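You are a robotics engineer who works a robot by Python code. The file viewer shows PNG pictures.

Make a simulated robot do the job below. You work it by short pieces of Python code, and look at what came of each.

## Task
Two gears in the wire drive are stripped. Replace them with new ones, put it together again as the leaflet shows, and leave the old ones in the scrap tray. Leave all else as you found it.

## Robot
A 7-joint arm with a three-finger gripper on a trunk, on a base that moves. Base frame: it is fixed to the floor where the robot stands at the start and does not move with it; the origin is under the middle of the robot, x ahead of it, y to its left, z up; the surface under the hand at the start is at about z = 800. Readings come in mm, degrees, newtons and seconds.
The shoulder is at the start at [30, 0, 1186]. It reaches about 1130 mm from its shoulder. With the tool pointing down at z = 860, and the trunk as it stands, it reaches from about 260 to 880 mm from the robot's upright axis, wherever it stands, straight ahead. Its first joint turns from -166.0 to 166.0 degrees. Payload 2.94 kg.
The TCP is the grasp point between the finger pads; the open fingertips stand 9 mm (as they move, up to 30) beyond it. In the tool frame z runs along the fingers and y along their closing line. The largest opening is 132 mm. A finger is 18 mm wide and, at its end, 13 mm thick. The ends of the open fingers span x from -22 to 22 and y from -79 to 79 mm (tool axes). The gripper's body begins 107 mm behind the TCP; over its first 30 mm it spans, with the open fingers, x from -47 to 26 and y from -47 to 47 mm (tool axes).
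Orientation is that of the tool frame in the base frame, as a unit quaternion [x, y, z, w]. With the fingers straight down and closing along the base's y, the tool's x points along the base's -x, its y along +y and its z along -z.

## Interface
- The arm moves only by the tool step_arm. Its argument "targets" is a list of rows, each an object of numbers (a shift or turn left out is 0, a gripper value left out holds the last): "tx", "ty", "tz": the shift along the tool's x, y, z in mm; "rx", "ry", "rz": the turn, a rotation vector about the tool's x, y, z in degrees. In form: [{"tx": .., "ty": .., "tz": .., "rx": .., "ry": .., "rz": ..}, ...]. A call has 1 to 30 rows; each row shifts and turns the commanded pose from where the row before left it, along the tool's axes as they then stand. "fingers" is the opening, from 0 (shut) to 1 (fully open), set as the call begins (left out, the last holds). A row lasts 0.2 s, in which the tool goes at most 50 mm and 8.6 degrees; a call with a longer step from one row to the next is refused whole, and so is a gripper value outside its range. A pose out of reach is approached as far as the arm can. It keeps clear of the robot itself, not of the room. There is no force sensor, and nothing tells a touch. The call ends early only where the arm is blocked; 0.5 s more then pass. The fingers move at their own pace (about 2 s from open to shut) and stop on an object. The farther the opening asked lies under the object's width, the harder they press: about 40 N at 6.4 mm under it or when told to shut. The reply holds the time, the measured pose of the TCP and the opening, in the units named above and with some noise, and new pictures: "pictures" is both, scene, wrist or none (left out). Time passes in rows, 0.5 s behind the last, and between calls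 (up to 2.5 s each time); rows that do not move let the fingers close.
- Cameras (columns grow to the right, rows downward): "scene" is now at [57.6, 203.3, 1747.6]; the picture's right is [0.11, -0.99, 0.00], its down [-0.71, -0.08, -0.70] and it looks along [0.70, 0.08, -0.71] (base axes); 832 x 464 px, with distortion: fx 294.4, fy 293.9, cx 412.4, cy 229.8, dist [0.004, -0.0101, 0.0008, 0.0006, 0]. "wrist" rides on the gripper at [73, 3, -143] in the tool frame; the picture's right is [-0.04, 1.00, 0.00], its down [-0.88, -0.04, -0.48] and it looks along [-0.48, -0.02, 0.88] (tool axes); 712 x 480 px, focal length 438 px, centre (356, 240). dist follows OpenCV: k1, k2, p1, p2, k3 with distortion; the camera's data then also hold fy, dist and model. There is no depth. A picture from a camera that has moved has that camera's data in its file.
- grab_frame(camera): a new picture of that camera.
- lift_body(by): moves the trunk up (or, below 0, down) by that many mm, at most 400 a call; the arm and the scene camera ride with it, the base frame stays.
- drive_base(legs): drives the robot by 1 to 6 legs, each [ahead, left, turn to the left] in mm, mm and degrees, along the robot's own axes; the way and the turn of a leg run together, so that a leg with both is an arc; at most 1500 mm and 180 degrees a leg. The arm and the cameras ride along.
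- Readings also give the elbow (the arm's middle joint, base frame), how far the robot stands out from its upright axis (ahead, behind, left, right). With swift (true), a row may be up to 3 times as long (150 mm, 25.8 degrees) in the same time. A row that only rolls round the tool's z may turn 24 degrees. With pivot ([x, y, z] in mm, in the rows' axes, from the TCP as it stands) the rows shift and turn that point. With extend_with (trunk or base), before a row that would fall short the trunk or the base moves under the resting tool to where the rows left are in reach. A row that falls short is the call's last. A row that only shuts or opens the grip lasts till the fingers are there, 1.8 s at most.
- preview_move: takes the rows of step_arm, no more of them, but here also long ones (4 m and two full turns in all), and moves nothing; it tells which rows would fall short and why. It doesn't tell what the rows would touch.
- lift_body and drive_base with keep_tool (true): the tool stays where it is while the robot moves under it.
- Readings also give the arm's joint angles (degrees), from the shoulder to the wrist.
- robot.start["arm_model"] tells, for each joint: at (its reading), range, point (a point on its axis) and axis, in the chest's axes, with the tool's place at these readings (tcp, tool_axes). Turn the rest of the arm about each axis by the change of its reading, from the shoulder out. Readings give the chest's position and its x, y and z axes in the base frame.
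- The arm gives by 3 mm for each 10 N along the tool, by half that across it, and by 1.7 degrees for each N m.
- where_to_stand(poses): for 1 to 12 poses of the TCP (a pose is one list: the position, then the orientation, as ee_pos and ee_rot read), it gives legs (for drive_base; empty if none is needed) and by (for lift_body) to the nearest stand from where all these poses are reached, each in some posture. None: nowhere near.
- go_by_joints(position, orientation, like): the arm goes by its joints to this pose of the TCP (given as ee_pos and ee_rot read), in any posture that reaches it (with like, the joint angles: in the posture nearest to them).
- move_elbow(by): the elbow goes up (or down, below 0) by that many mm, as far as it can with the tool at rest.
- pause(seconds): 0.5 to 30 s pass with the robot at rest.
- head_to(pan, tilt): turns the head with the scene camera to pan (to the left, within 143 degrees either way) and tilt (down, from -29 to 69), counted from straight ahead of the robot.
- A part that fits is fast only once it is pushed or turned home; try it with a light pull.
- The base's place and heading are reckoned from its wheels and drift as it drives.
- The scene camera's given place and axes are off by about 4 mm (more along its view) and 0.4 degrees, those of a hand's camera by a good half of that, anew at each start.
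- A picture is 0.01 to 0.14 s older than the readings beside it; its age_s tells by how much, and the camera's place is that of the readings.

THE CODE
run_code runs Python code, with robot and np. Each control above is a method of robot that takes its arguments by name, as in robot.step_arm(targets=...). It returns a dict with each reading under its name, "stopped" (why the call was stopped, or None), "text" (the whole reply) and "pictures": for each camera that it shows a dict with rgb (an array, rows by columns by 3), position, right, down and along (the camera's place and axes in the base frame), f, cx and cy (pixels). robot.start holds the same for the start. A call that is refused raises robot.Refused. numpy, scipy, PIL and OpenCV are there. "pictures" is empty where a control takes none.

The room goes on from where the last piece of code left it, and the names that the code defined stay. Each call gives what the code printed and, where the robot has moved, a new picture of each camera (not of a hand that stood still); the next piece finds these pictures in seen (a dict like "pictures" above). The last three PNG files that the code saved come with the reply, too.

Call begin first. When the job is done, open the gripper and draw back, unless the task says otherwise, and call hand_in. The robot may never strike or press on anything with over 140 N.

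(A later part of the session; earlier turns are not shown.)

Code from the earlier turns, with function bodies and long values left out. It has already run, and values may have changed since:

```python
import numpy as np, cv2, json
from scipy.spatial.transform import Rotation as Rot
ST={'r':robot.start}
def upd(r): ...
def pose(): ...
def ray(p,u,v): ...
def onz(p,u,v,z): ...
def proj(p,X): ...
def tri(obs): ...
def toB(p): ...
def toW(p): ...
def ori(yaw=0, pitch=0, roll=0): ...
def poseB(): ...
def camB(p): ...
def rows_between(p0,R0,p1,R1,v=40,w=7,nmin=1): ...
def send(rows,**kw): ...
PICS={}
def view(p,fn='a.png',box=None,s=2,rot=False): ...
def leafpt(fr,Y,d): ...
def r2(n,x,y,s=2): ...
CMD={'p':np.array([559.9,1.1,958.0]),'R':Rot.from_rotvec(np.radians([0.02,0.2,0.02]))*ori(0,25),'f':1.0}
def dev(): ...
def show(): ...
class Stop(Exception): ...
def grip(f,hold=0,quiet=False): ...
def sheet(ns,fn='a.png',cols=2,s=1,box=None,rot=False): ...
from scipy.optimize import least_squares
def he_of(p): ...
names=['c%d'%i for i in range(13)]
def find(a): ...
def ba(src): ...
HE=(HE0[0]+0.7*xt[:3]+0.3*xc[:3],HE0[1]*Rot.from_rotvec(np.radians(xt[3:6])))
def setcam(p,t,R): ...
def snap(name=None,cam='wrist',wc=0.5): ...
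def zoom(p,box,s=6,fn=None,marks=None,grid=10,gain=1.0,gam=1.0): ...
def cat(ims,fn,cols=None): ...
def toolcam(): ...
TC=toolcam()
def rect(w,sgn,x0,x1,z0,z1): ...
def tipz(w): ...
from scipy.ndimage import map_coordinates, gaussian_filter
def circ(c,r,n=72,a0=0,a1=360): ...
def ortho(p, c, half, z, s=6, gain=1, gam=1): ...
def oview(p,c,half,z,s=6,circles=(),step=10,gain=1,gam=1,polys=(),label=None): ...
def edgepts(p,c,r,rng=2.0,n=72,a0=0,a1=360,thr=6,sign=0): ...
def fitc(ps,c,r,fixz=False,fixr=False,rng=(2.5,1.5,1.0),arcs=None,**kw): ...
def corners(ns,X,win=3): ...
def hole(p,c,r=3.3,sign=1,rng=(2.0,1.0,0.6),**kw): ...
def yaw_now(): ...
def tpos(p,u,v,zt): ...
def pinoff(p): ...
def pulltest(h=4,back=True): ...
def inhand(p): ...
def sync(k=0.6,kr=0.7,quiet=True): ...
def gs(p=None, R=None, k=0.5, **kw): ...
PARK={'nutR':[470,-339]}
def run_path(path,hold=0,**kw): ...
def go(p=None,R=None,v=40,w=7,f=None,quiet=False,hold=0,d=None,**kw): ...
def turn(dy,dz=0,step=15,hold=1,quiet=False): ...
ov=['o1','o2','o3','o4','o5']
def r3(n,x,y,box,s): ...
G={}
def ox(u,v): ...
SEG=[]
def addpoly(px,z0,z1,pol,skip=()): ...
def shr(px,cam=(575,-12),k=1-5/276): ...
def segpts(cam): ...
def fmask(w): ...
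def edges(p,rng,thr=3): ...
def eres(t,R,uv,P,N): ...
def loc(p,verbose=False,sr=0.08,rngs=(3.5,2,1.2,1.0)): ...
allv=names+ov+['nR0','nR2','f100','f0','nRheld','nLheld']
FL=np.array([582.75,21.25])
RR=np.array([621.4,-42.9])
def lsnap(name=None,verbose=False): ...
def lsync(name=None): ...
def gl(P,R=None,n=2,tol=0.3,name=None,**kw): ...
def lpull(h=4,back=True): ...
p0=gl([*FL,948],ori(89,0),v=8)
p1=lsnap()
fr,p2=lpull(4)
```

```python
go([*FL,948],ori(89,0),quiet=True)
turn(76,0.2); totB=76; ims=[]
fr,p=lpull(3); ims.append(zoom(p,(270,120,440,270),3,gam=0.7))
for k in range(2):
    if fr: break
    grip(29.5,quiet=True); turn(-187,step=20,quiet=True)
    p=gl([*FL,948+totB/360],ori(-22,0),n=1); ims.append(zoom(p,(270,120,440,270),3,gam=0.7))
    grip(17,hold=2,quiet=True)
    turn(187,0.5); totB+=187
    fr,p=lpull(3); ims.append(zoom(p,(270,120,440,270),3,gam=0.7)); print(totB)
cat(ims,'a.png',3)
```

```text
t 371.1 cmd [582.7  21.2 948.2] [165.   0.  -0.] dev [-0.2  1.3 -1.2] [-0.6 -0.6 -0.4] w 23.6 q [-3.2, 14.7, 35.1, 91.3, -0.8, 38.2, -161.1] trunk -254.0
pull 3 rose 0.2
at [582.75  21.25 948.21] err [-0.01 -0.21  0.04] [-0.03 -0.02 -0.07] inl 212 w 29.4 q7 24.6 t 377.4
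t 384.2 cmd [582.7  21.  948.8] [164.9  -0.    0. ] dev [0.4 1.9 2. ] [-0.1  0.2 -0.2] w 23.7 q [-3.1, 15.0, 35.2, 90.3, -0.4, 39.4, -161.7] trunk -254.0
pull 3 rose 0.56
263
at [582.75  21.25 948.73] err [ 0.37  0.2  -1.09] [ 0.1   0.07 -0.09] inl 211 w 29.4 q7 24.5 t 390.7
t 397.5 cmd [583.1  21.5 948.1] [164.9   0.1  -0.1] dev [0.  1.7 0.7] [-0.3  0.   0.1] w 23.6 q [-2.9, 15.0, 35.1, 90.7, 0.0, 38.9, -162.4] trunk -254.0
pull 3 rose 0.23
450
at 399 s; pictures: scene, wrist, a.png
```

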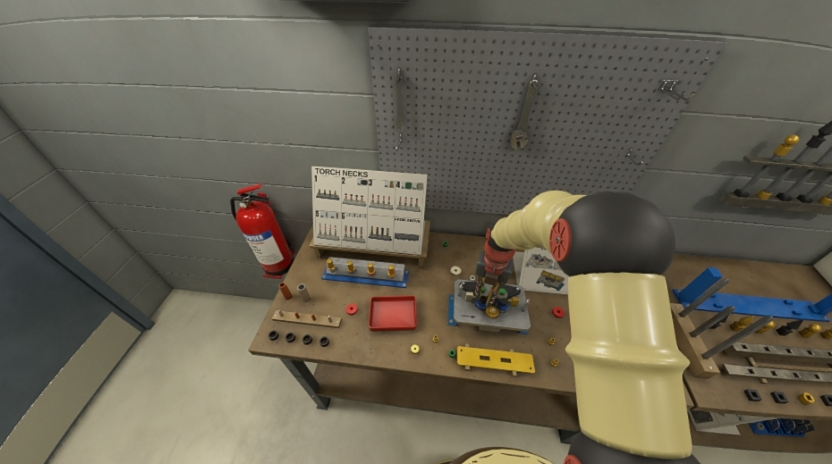

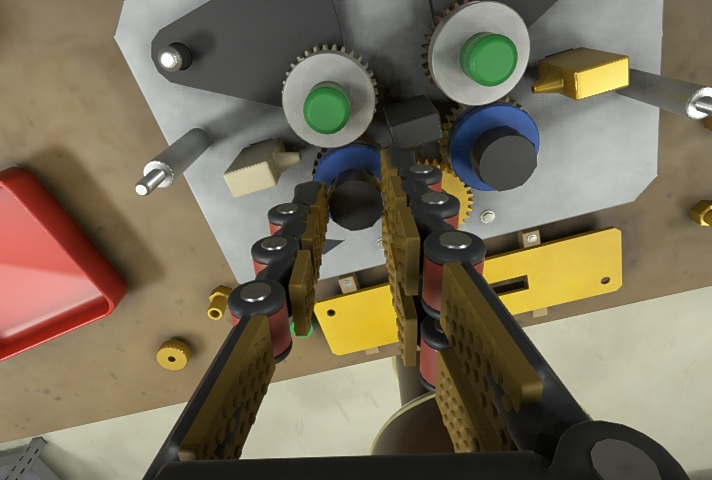

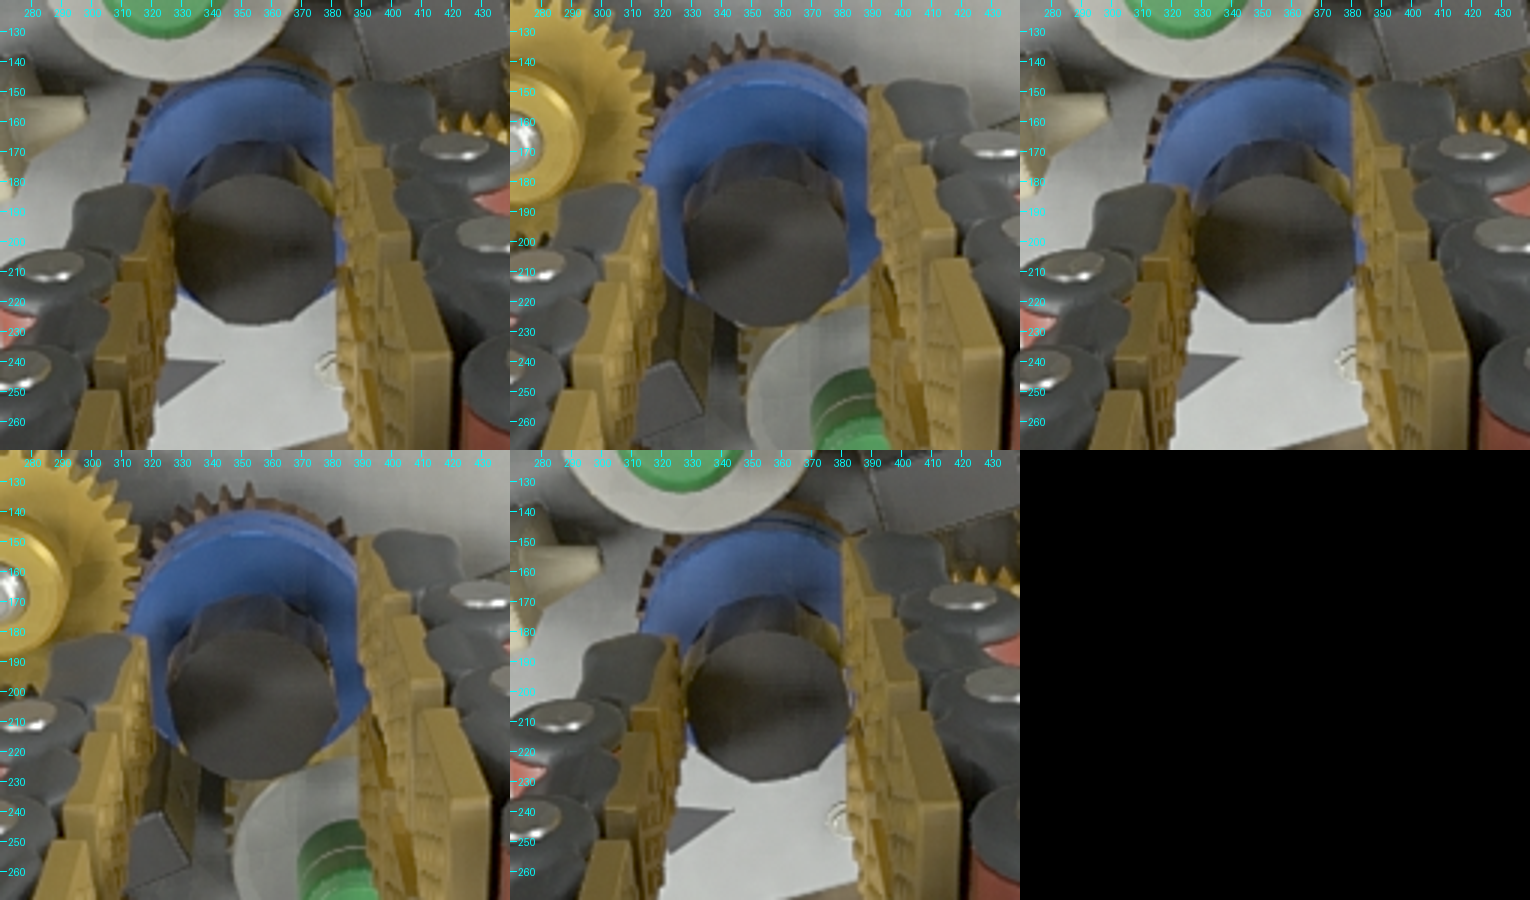

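```python
def topz(p,xy,z,r):
    c,rr,n,e=fitc([p],[*xy,z],r,fixz=True,rng=(1.5,1.0,0.7))
    v=np.array(xy)-p['position'][:2]; dd=np.linalg.norm(v); h=p['position'][2]-z
    return round(z+h*((c[:2]-xy)@v/dd)/(dd+((c[:2]-xy)@v/dd)),2),rr,n
print('start',topz(p0,FL,925.7,11.5),topz(p1,FL,925.7,11.5),'now',topz(p,FL,925.7,11.5))
ims=[]
for k in range(5):
    grip(29.5,quiet=True); turn(-187,step=20,quiet=True)
    p=gl([*FL,948+totB/360],ori(-22,0),n=1); print(topz(p,FL,925.7+totB/360,11.5))
    grip(17,hold=2,quiet=True)
    turn(187,0.5,quiet=True); totB+=187
    fr,p=lpull(3); ims.append(zoom(p,(270,120,440,270),3,gam=0.7)); print(totB)
    if fr: break
cat(ims,'a.png',3)
```

```text
start (np.float64(925.39), 11.47, 68) (np.float64(925.62), 11.4, 69) now (np.float64(926.46), 11.48, 67)
at [582.75  21.25 949.25] err [0.92 0.37 0.07] [-0.01  0.09  0.04] inl 212 w 29.6 q7 24.6 t 404.3
(np.float64(926.23), 11.81, 44)
pull 3 rose 0.44
637
at [582.75  21.25 949.77] err [-0.1  -0.18  0.87] [-0.23 -0.14  0.18] inl 213 w 29.6 q7 24.6 t 417.8
(np.float64(927.74), 11.53, 46)
pull 3 rose 0.37
824
at [582.75  21.25 950.29] err [0.82 0.11 0.08] [ 0.19  0.01 -0.08] inl 211 w 29.1 q7 24.3 t 431.9
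(np.float64(928.59), 11.4, 41)
pull 3 rose 0.24
1011
at [582.75  21.25 950.81] err [ 0.13 -0.29 -0.28] [0.07 0.1  0.  ] inl 214 w 29.6 q7 24.3 t 445.0
(np.float64(928.94), 11.39, 42)
pull 3 rose 3.11
1198
at 453 s; pictures: scene, wrist, a.png
```

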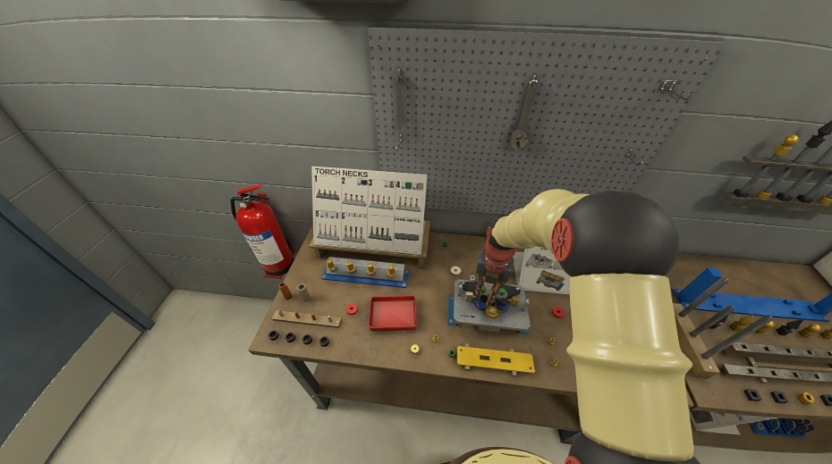

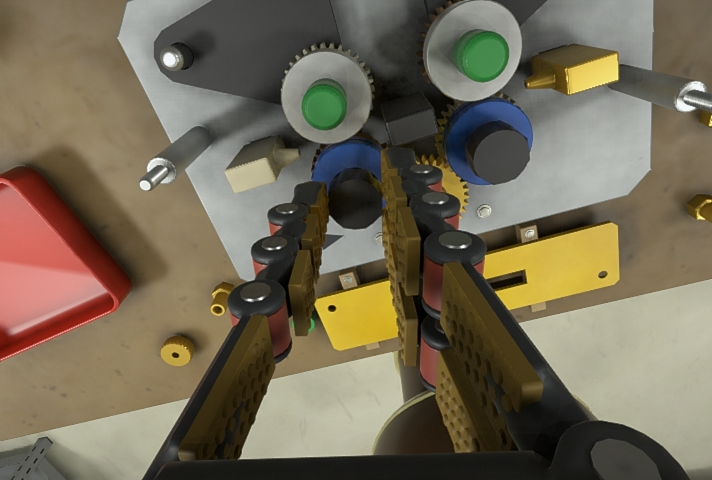

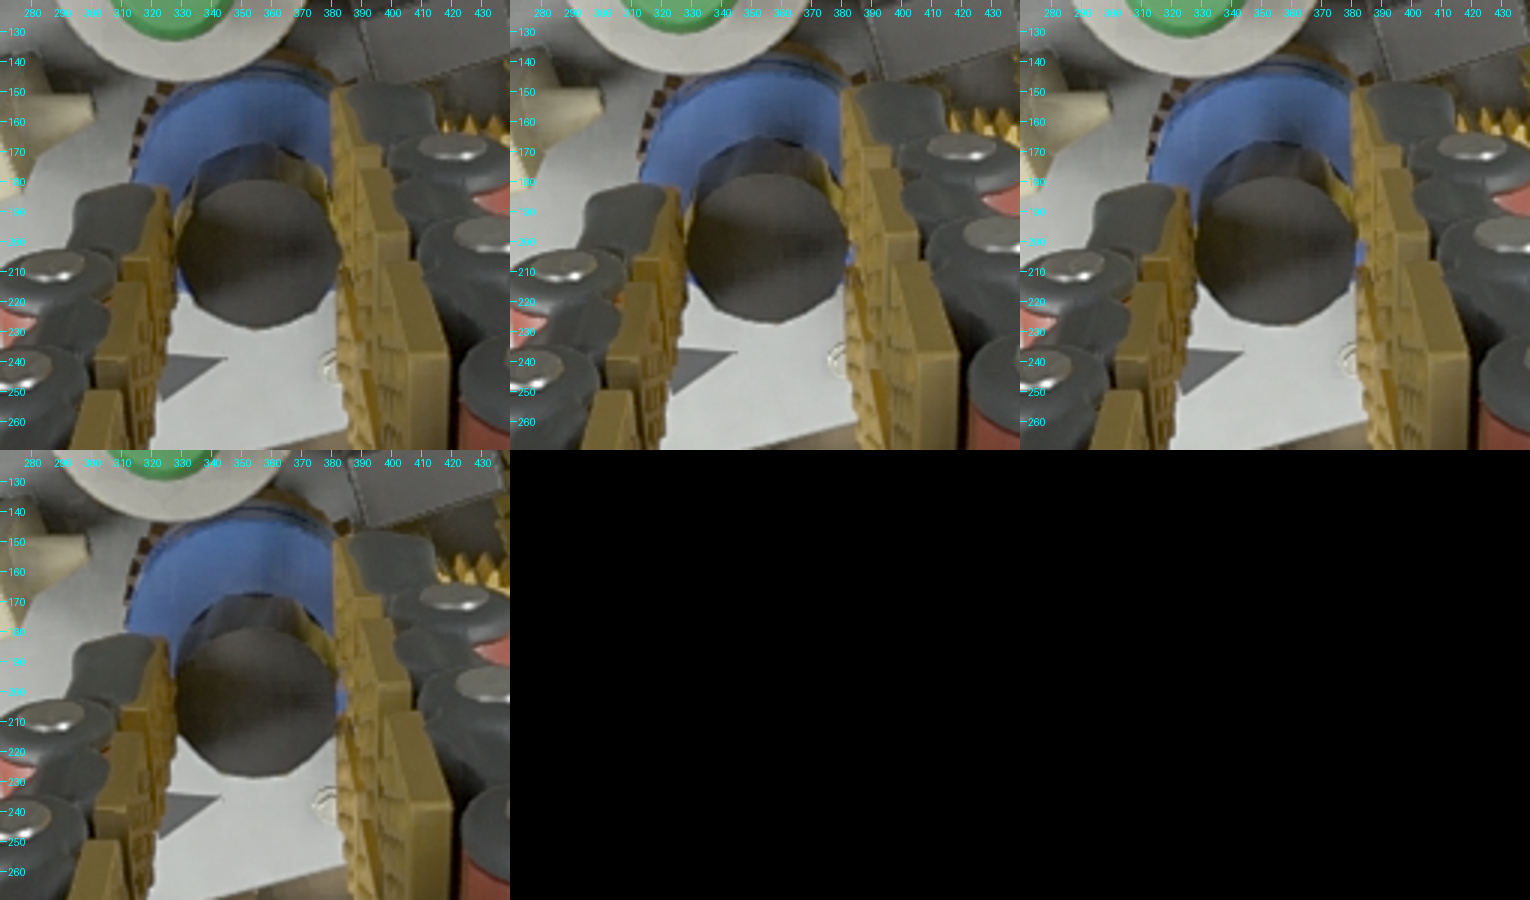

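```python
go(d=[0,0,15],v=3,hold=1,quiet=True); go(d=[0,0,35],v=15,hold=2,quiet=True)
p=gl([*FL,1000],ori(89,0),name='bcapHeld')
q=inhand(p)
c=fitc([q],[0,0,-22.2],11.5,fixz=True,rng=(1.5,1.0,0.7)); print(c)
zoom(p,(290,100,420,250),7,'a.png',gam=0.7,marks=[proj(q,circ(c[0],c[1])),(proj(q,circ(c[0]-[0,0,14],c[1])),(0,255,0))])
```

```text
at [ 582.75   21.25 1000.  ] err [-0.36  0.66  0.29] [ 0.17  0.02 -0.05] inl 161 w 23.5 q7 -86.5 t 459.7
(array([  0.18,  -0.03, -22.2 ]), 11.41, 69, 0.1)
at 460 s; pictures: scene, wrist, a.png
```

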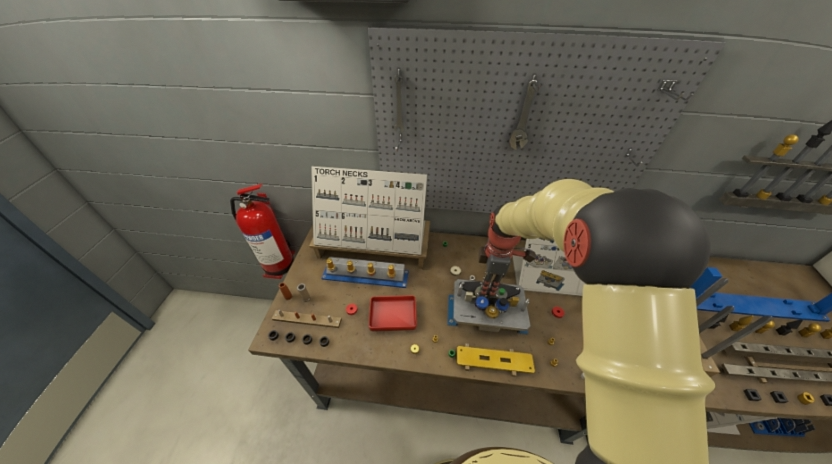

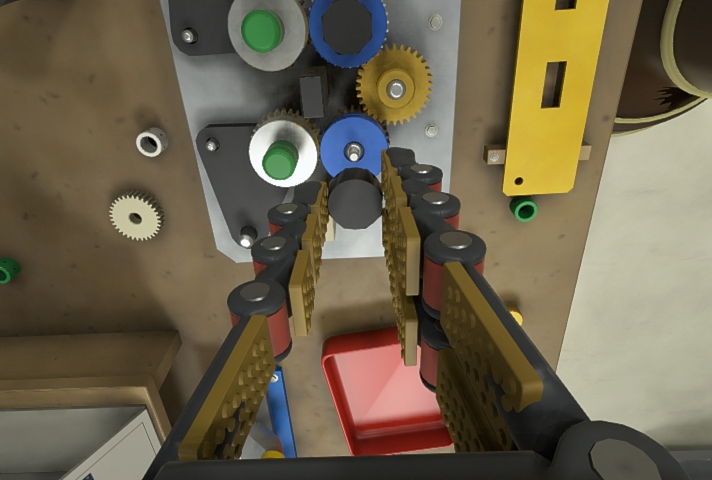

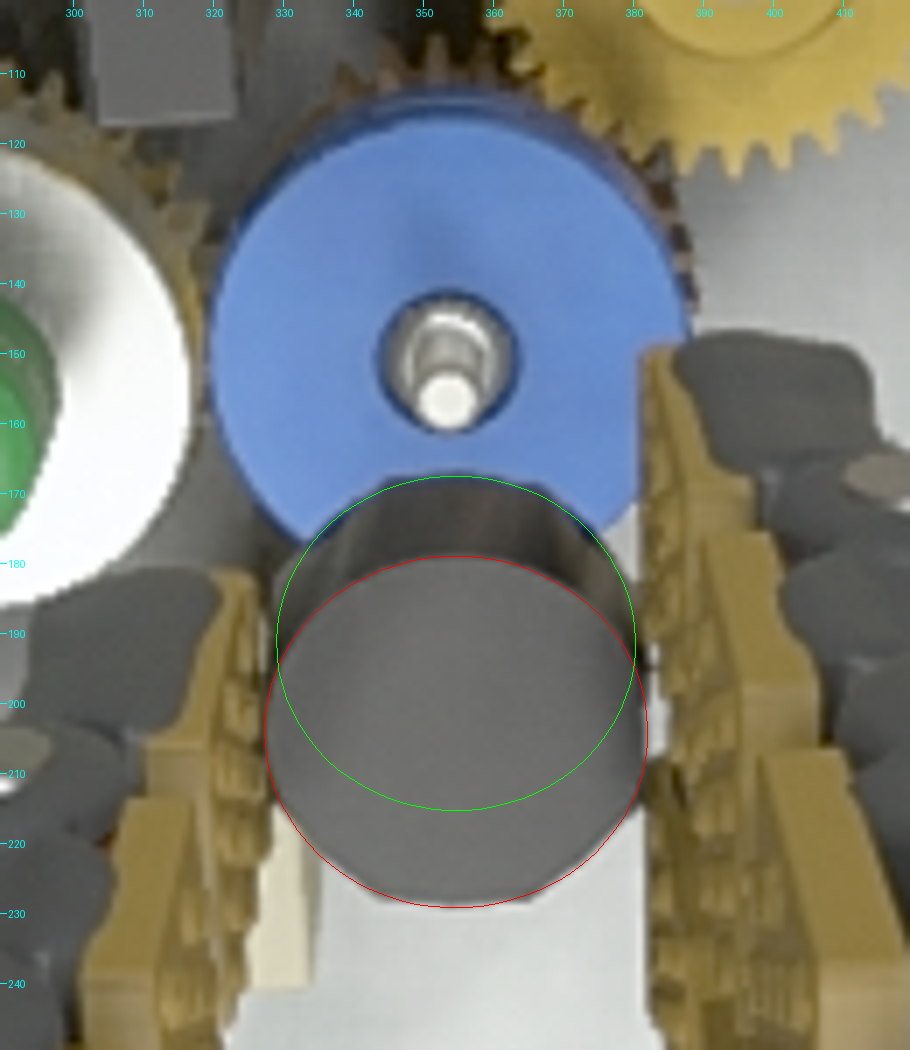

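```python
def avgsync(n=3,k=1.0):
    # small wiggles give fresh readings to average
    D=[];A=[]
    for i in range(n):
        go(d=[0,0,(-4,4)[i%2]],hold=2,quiet=True); p=snap(wc=0); D.append(p['meas']-CMD['p']); A.append((p['T'][1]*CMD['R'].inv()).as_rotvec())
    CMD['p']=CMD['p']+k*np.mean(D,0); CMD['R']=Rot.from_rotvec(np.mean(A,0))*CMD['R']
    return np.mean(D,0)
def travel(xy,R,z=1010,zend=None,v=35,f=None):
    if CMD['p'][2]<z-1: go([*CMD['p'][:2],z],quiet=True,v=30)
    go([*xy,z],R,v=v,quiet=True,f=f,hold=2)
    if zend is not None: go([*xy,zend],R,v=30,quiet=True,hold=3)
def setdown(name,xy,off,wopen,yaw=0,zs=801.2,press=0.8):
    R=ori(yaw,0); zt=zs+off
    travel(xy,R,zend=zt+30); print('sync',avgsync(3).round(1))
    go([*xy,zt+6],R,v=7,quiet=True,hold=1); go([*xy,zt-press],v=1.5,hold=2)
    a=snap(wc=0); grip(wopen,hold=1,quiet=True); b=snap(wc=0)
    go(d=[0,0,35],v=8,hold=2,quiet=True); c=snap('pk_'+name,wc=0)
    PARK[name]=list(xy)
    cat([zoom(x,(260,110,450,280),3,gam=0.7) for x in (a,b,c)],'a.png')
setdown('bcap',(445,305),36.2,36)
```

```text
sync [-0.7  0.4 -0.7]
t 469.8 cmd [445.  305.  836.6] [0. 0. 0.] dev [0.  2.3 4.5] [ 0.   0.2 -0. ] w 23.5 q [-36.9, 20.7, 41.5, 91.5, 0.6, 26.2, 36.0] trunk -254.0
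at 472 s; pictures: scene, wrist, a.png
```

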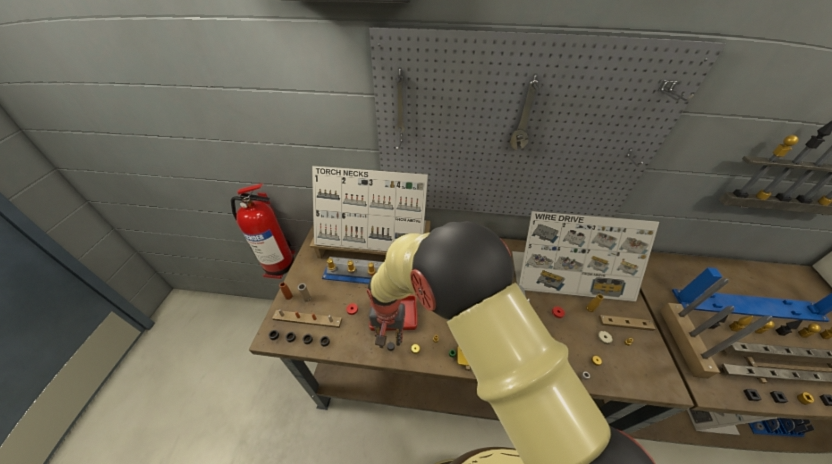

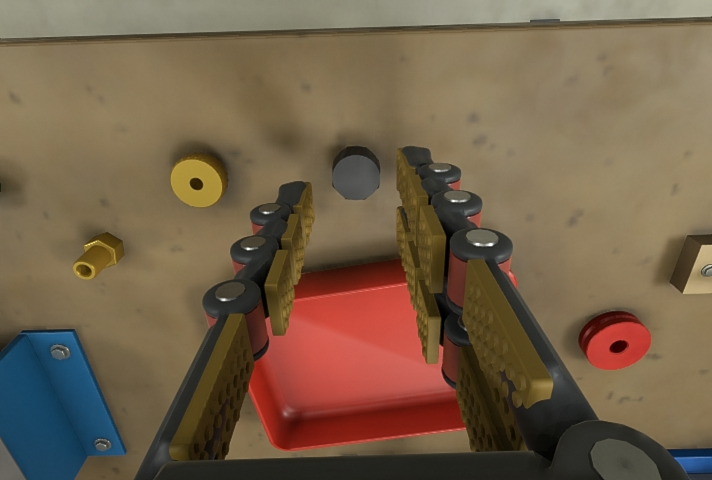

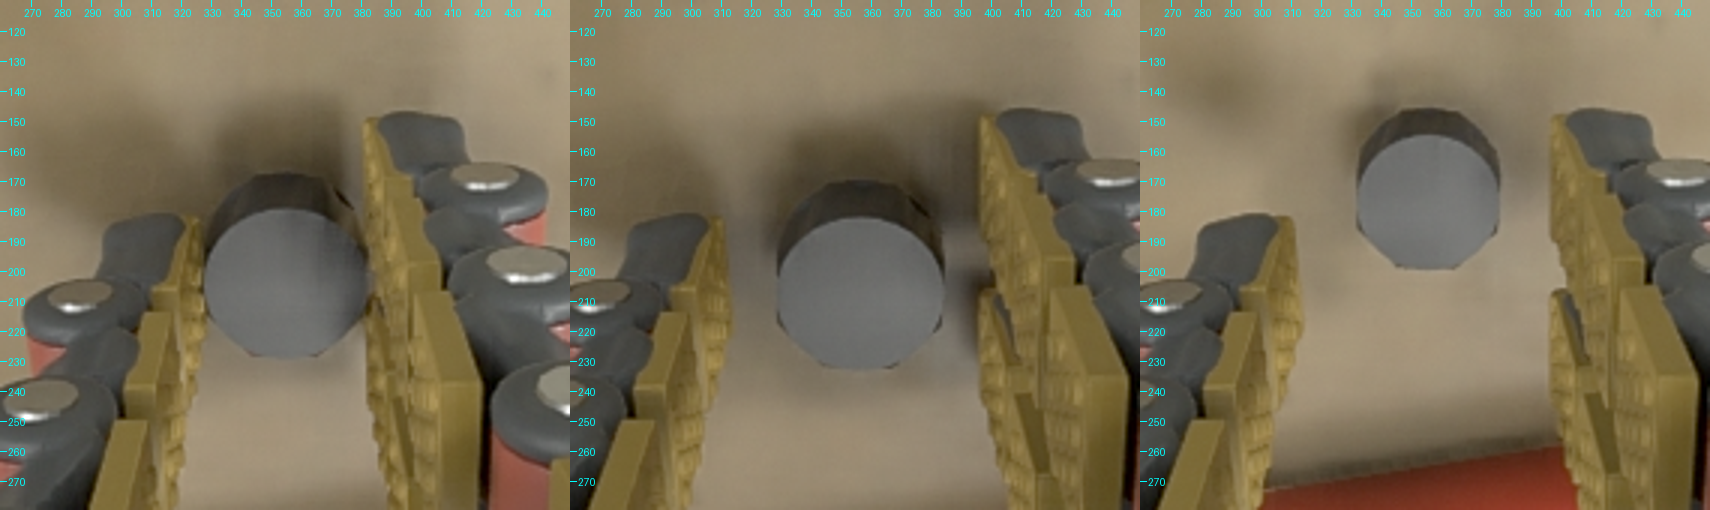

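```python
travel(RR,ori(-91,0),f=24)
gl([*RR,975],ori(-91,0))
p0=gl([*RR,943],ori(-91,0),v=8)
grip(12,hold=3)
p1=lsnap(); print(topz(p1,RR,923.7,8.8))
fr,p2=lpull(4)
cat([zoom(x,(270,120,440,270),3,gam=0.7) for x in (p0,p1,p2)],'a.png')
```

```text
at [621.4 -42.9 975. ] err [-0.38 -0.84 -0.49] [-0.27  0.04 -0.17] inl 131 w 23.7 q7 87.7 t 479.7
at [621.4 -42.9 943. ] err [ 0.05  0.6  -0.45] [ 0.11 -0.16 -0.19] inl 117 w 23.7 q7 87.2 t 482.9
t 484.5 cmd [621.5 -42.3 942.6] [-91.2  -0.1   0.2] dev [ 1.1  1.9 -0.4] [-0.1  0.1 -0. ] w 17.3 q [3.5, 20.5, 33.0, 85.0, 0.3, 41.1, 87.2] trunk -254.0
(np.float64(924.54), 8.65, 68)
pull 4 rose 2.59
at 485 s; pictures: scene, wrist, a.png
```

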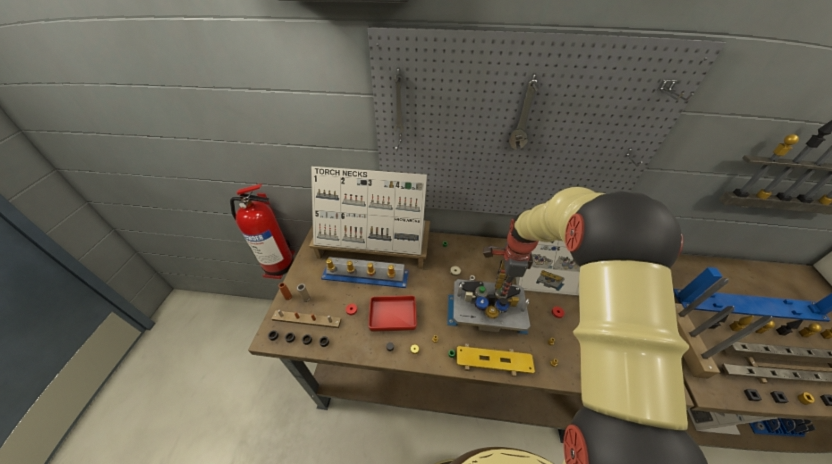

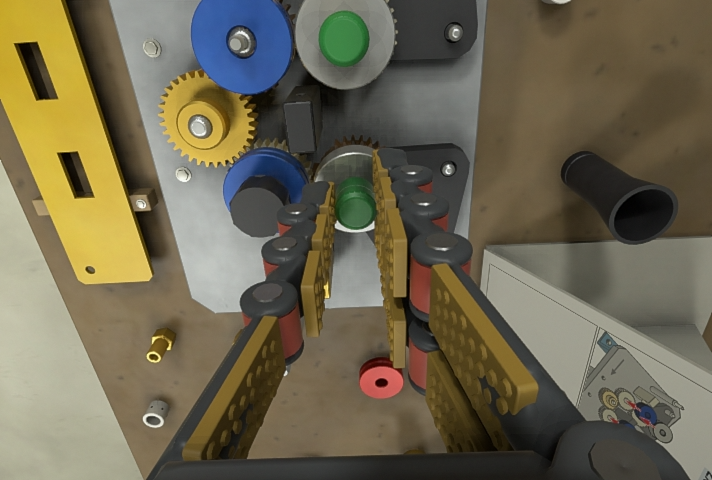

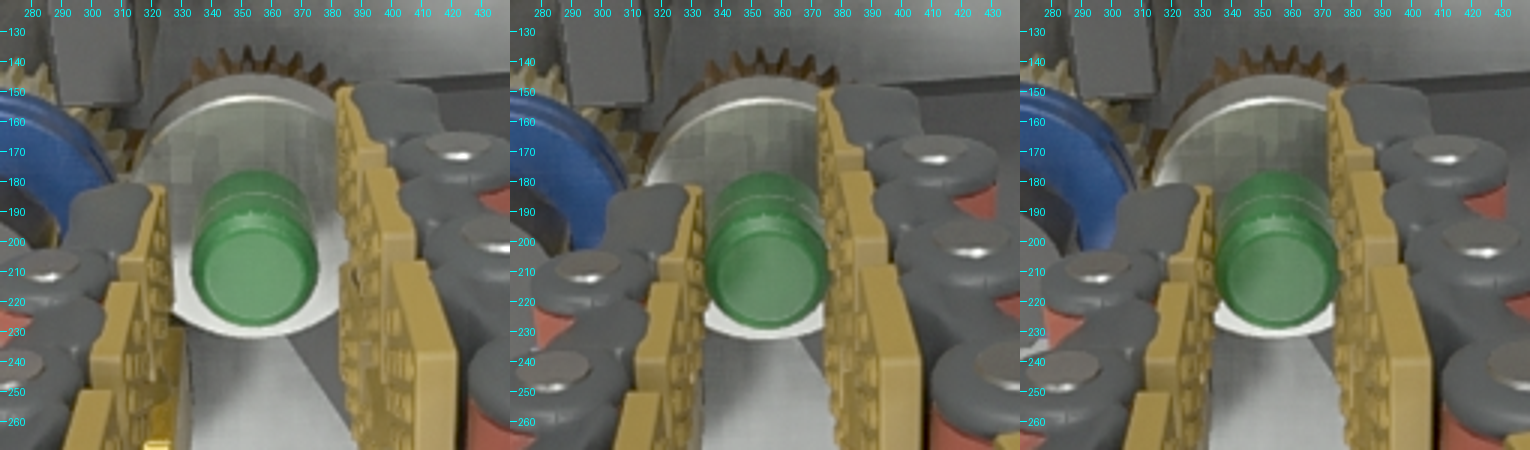

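```python
cat([zoom(x,(280,100,500,260),4,gam=0.6) for x in (p1,p2)],'a.png',1)
cat([oview(x,(640,-30),(45,60),882,7,gam=0.6) for x in (p1,p2)],'b.png',1)
print(p1['T'][0],p2['T'][0],p1['meas'],p2['meas'])
```

```text
[621.27 -41.76 942.84] [621.98 -42.5  945.42] [622.34 -41.11 941.86] [622.64 -42.09 944.5 ]
at 485 s; pictures: a.png, b.png
```

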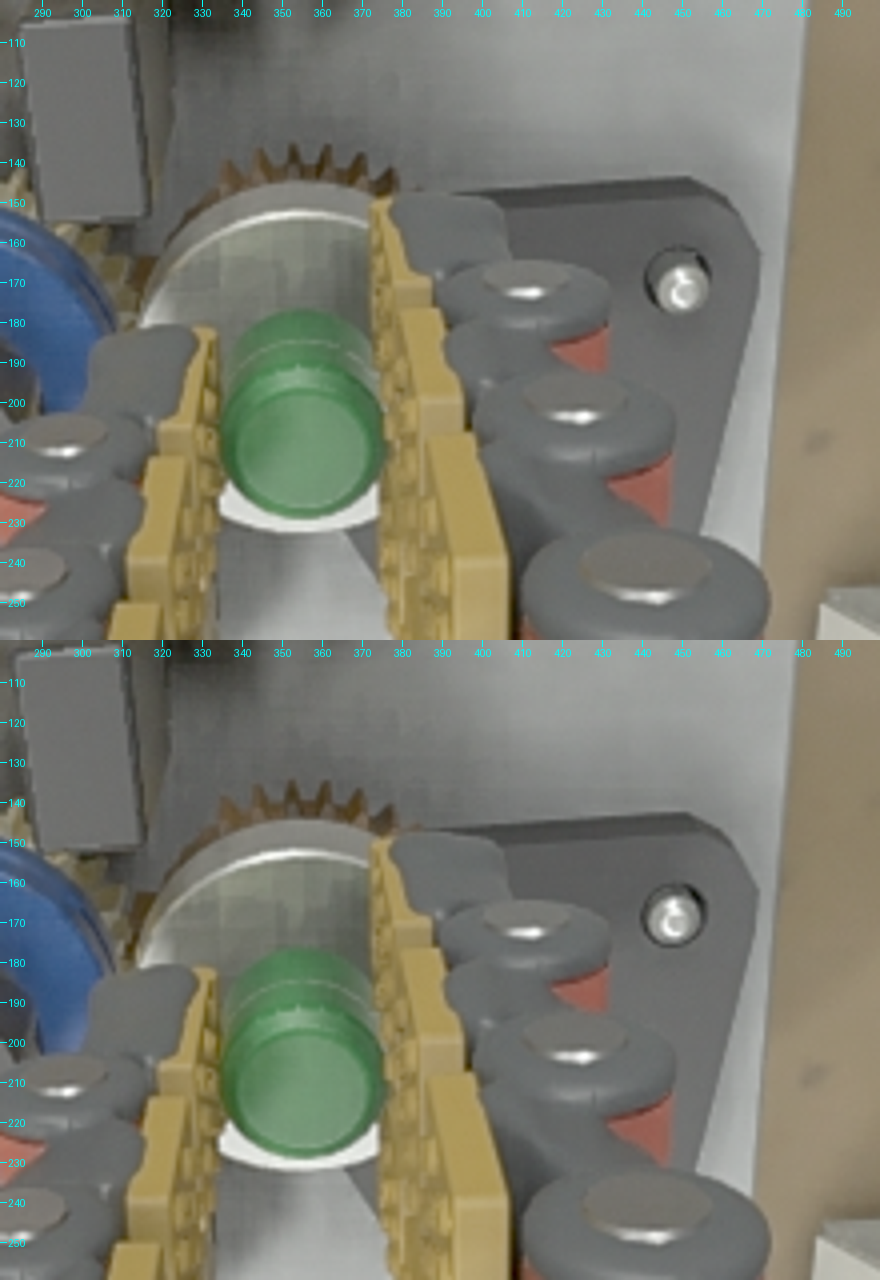

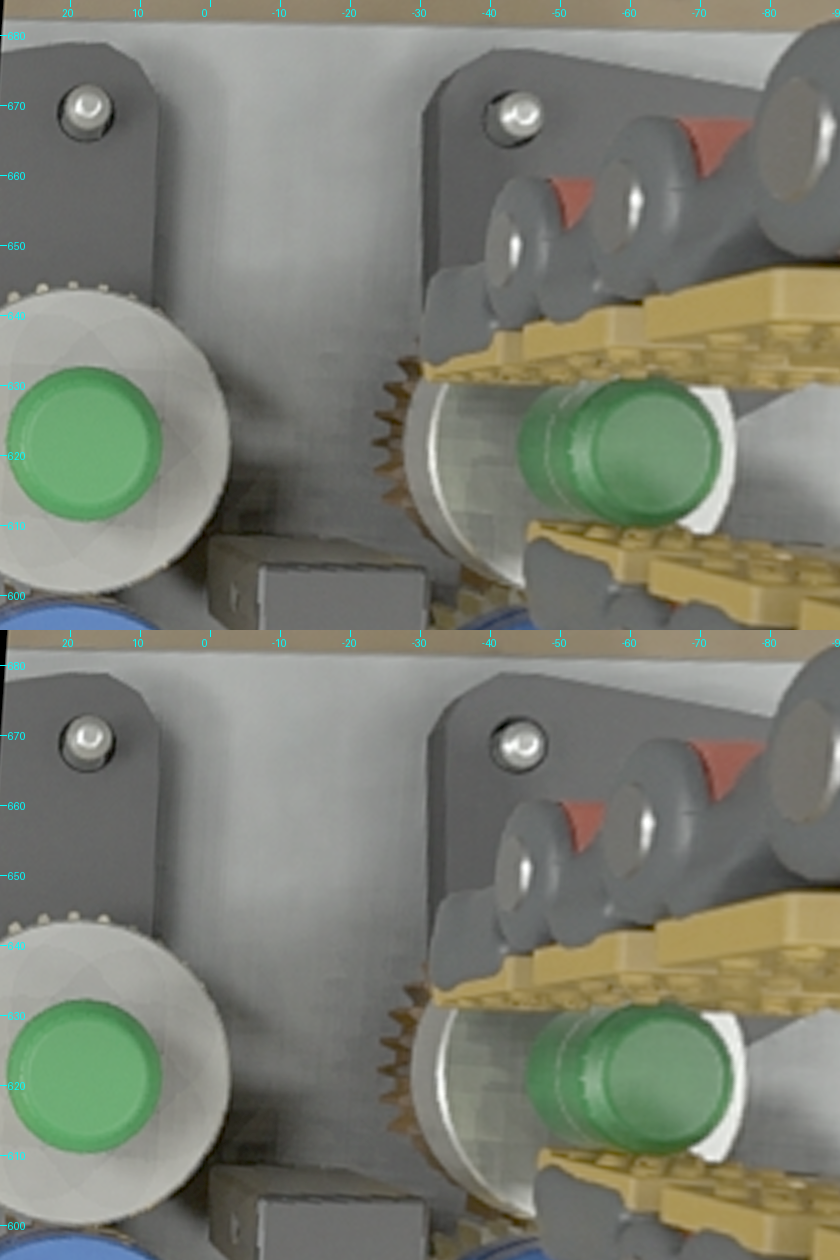

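```python
ims=[];z0=p1['T'][0][2]
for k in range(2):
    go(d=[0,0,2],v=1,hold=2,quiet=True); p=lsnap(); dz=p['T'][0][2]-z0
    print('cmd',round(CMD['p'][2]-942.6,1),'rose',round(dz,2),p['T'][0],np.degrees((p['T'][1]*CMD['R'].inv()).as_rotvec()))
    ims.append(zoom(p,(280,100,500,260),4,gam=0.6))
    if dz>5: break
cat(ims,'a.png',1)
```

```text
cmd 6.0 rose 5.1 [621.34 -42.8  947.94] [-0.    0.08  0.  ]
at 486 s; pictures: scene, wrist, a.png
```

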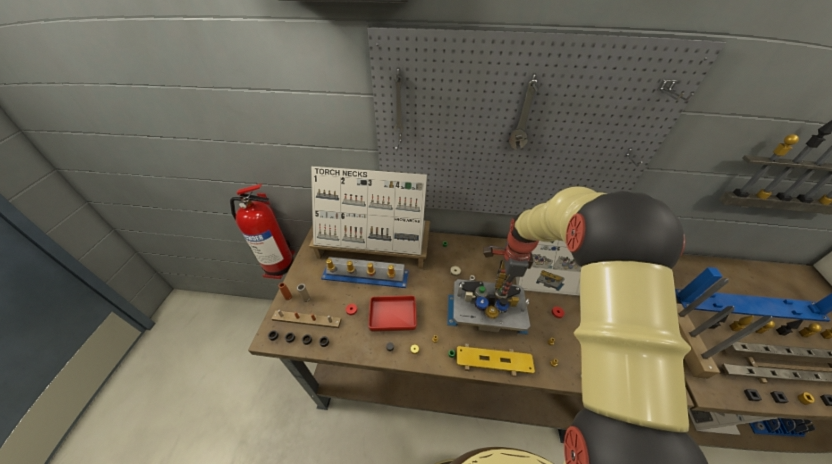

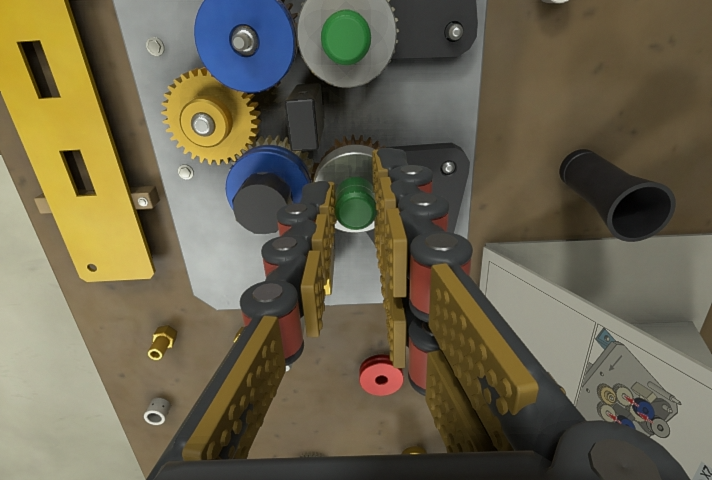

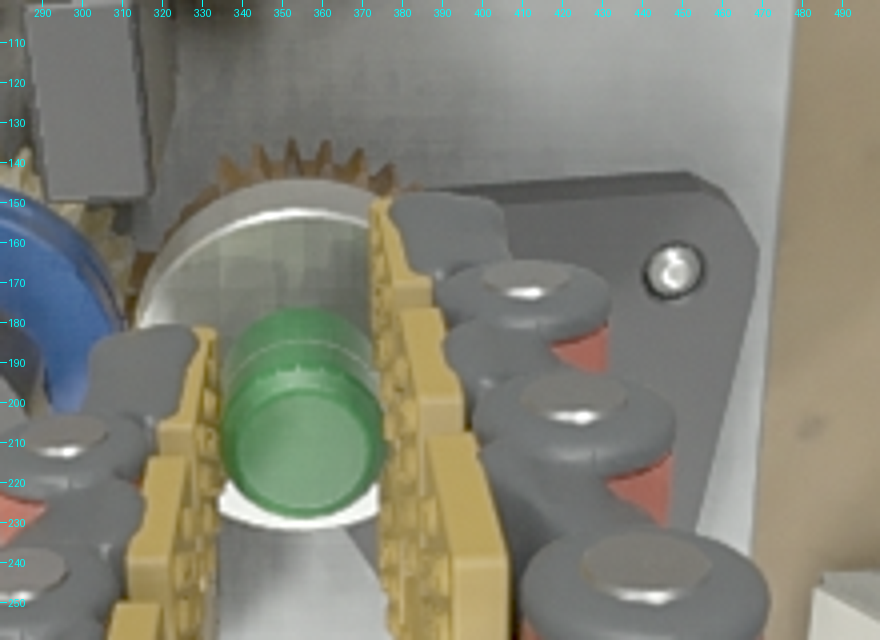

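```python
ims=[zoom(p,(280,100,500,260),3,gam=0.6)]
pa=p
turn(60,step=10)
p=lsnap(); print(p['T'][0]); ims.append(zoom(p,(280,100,500,260),3,gam=0.6))
cat(ims,'a.png',2)
cat([oview(x,(640,-60),(45,60),882,6,gam=0.6) for x in (pa,p)],'b.png',2)
```

```text
t 488.2 cmd [621.4 -42.3 948.6] [-31.2   0.1   0.2] dev [ 0.5  1.8 -1.1] [-0.4 -0.2  0.4] w 16.9 q [3.2, 19.8, 32.9, 85.3, -0.4, 41.3, 27.6] trunk -254.0
[621.9  -41.83 947.48]
at 488 s; pictures: scene, wrist, a.png, b.png
```

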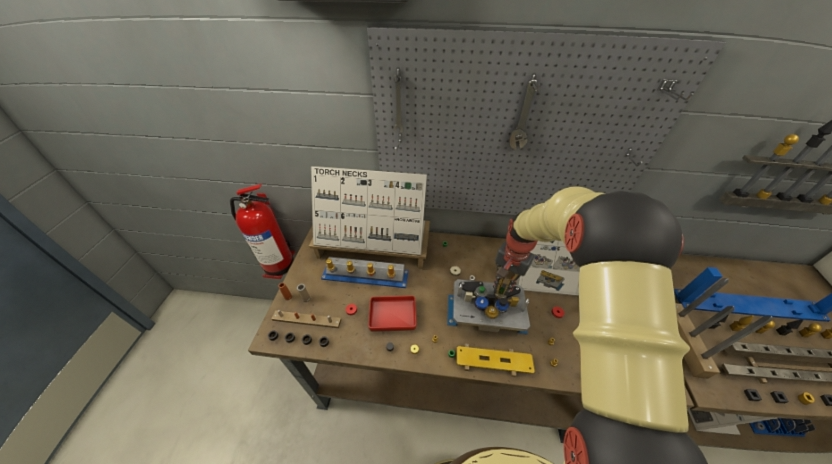

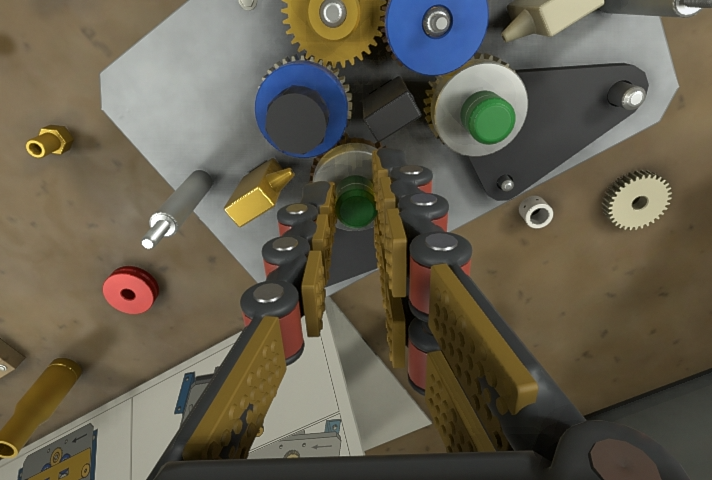

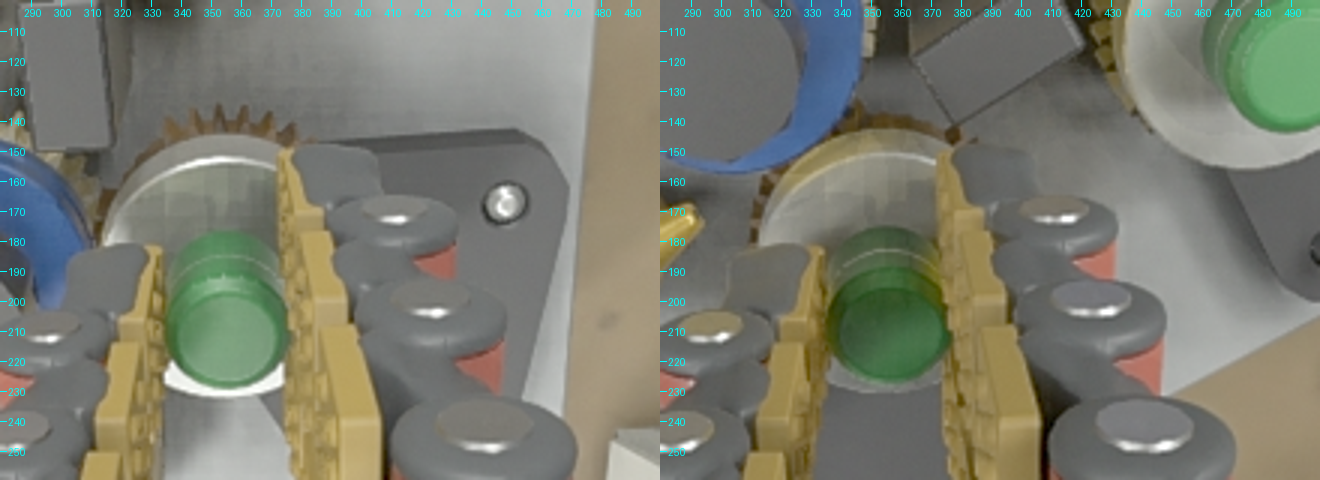

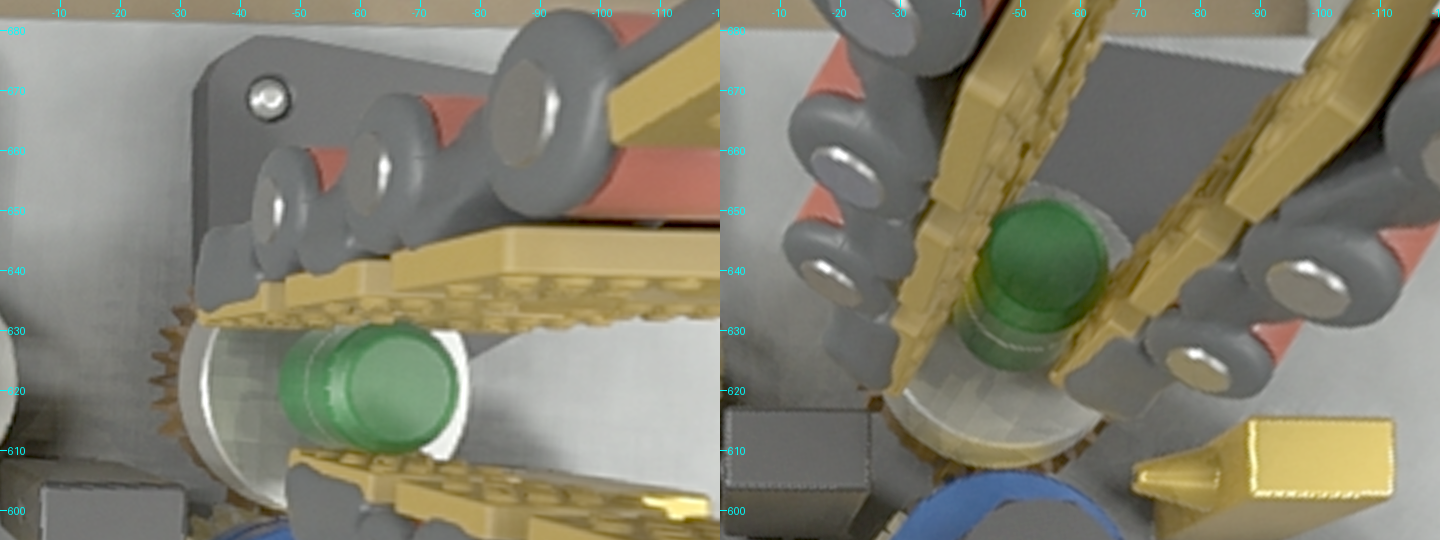

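```python
turn(-60,step=10,quiet=True)
go([*RR,942.0],ori(-91,0),v=1.5,hold=2)
grip(24,hold=1)
p=gl([*RR,943],ori(-91,0)); print(topz(p,RR,923.7,8.8),topz(p0,RR,923.7,8.8))
cat([oview(x,(640,-30),(45,60),882,6,gam=0.6) for x in (p0,p)],'a.png',2)
```

```text
t 491.3 cmd [621.4 -42.9 942. ] [-91.  -0.  -0.] dev [ 1.   2.4 -0.7] [ 0.  -0.3  0. ] w 16.9 q [3.4, 20.5, 33.0, 84.9, 0.1, 41.1, 87.1] trunk -254.0
t 492.3 cmd [621.4 -42.9 942. ] [-91.  -0.  -0.] dev [ 1.3  1.8 -1.1] [ 0.  -0.3  0. ] w 23.9 q [3.5, 20.5, 33.1, 85.0, 0.1, 41.0, 87.2] trunk -254.0
at [621.4 -42.9 943. ] err [ 0.56 -0.17 -0.1 ] [-0.16 -0.08  0.09] inl 119 w 23.9 q7 87.2 t 494.6
(np.float64(924.55), 8.64, 69) (np.float64(924.52), 8.66, 70)
at 495 s; pictures: scene, wrist, a.png
```

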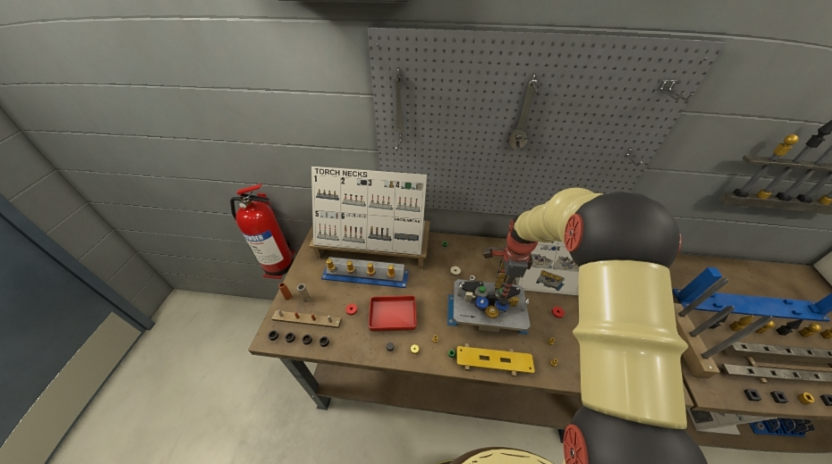

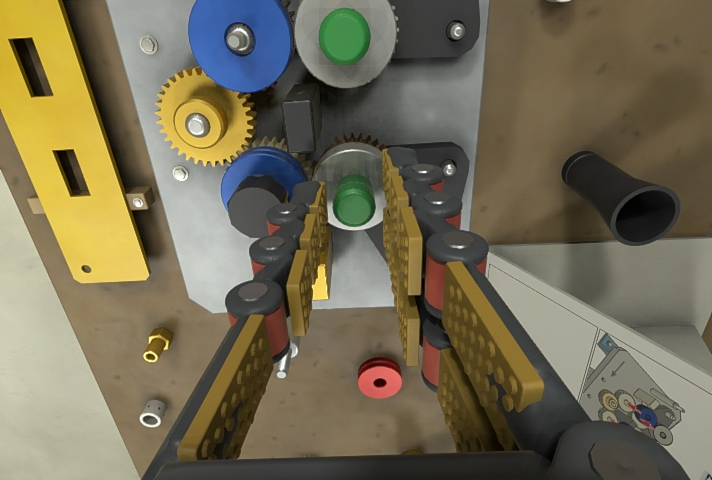

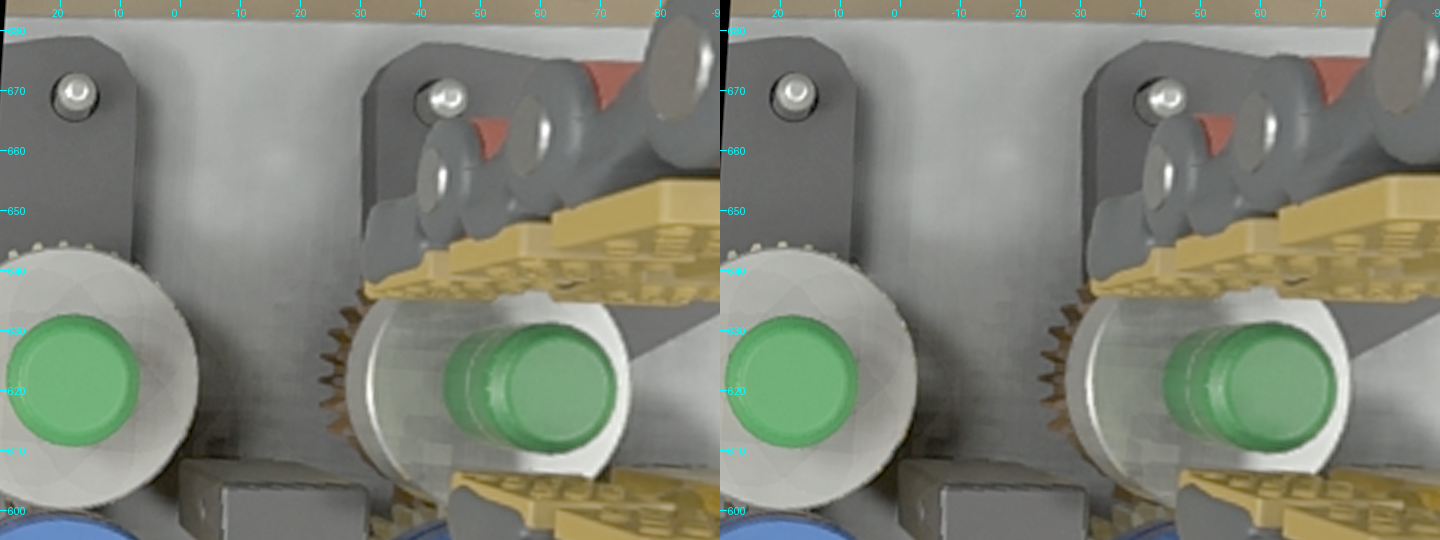

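```python
grip(20.5,quiet=True)
gl([*RR,940],ori(-91,0),n=1)
for k in range(8):
    go(d=[0,0,-1],hold=2,quiet=True); p=lsnap(); lag=p['T'][0][2]-CMD['p'][2]
    print(CMD['p'].round(2),p['T'][0].round(2),round(lag,2))
    if lag>1.8: break
zoom(p,(280,100,500,260),4,'a.png',gam=0.6)
```

```text
at [621.4 -42.9 940. ] err [0.51 0.08 0.27] [0.08 0.34 0.02] inl 120 w 19.9 q7 87.0 t 497.1
[621.91 -42.81 939.27] [621.82 -43.41 938.98] -0.29
[621.9  -42.81 938.27] [621.81 -42.63 937.56] -0.71
[621.89 -42.81 937.27] [621.26 -42.29 936.33] -0.94
[621.89 -42.81 936.27] [621.54 -42.98 935.58] -0.68
[621.88 -42.81 935.27] [621.91 -43.08 935.41] 0.14
[621.88 -42.81 934.27] [621.64 -42.84 935.42] 1.15
[621.87 -42.81 933.27] [621.64 -42.8  935.42] 2.16
at 503 s; pictures: scene, wrist, a.png
```

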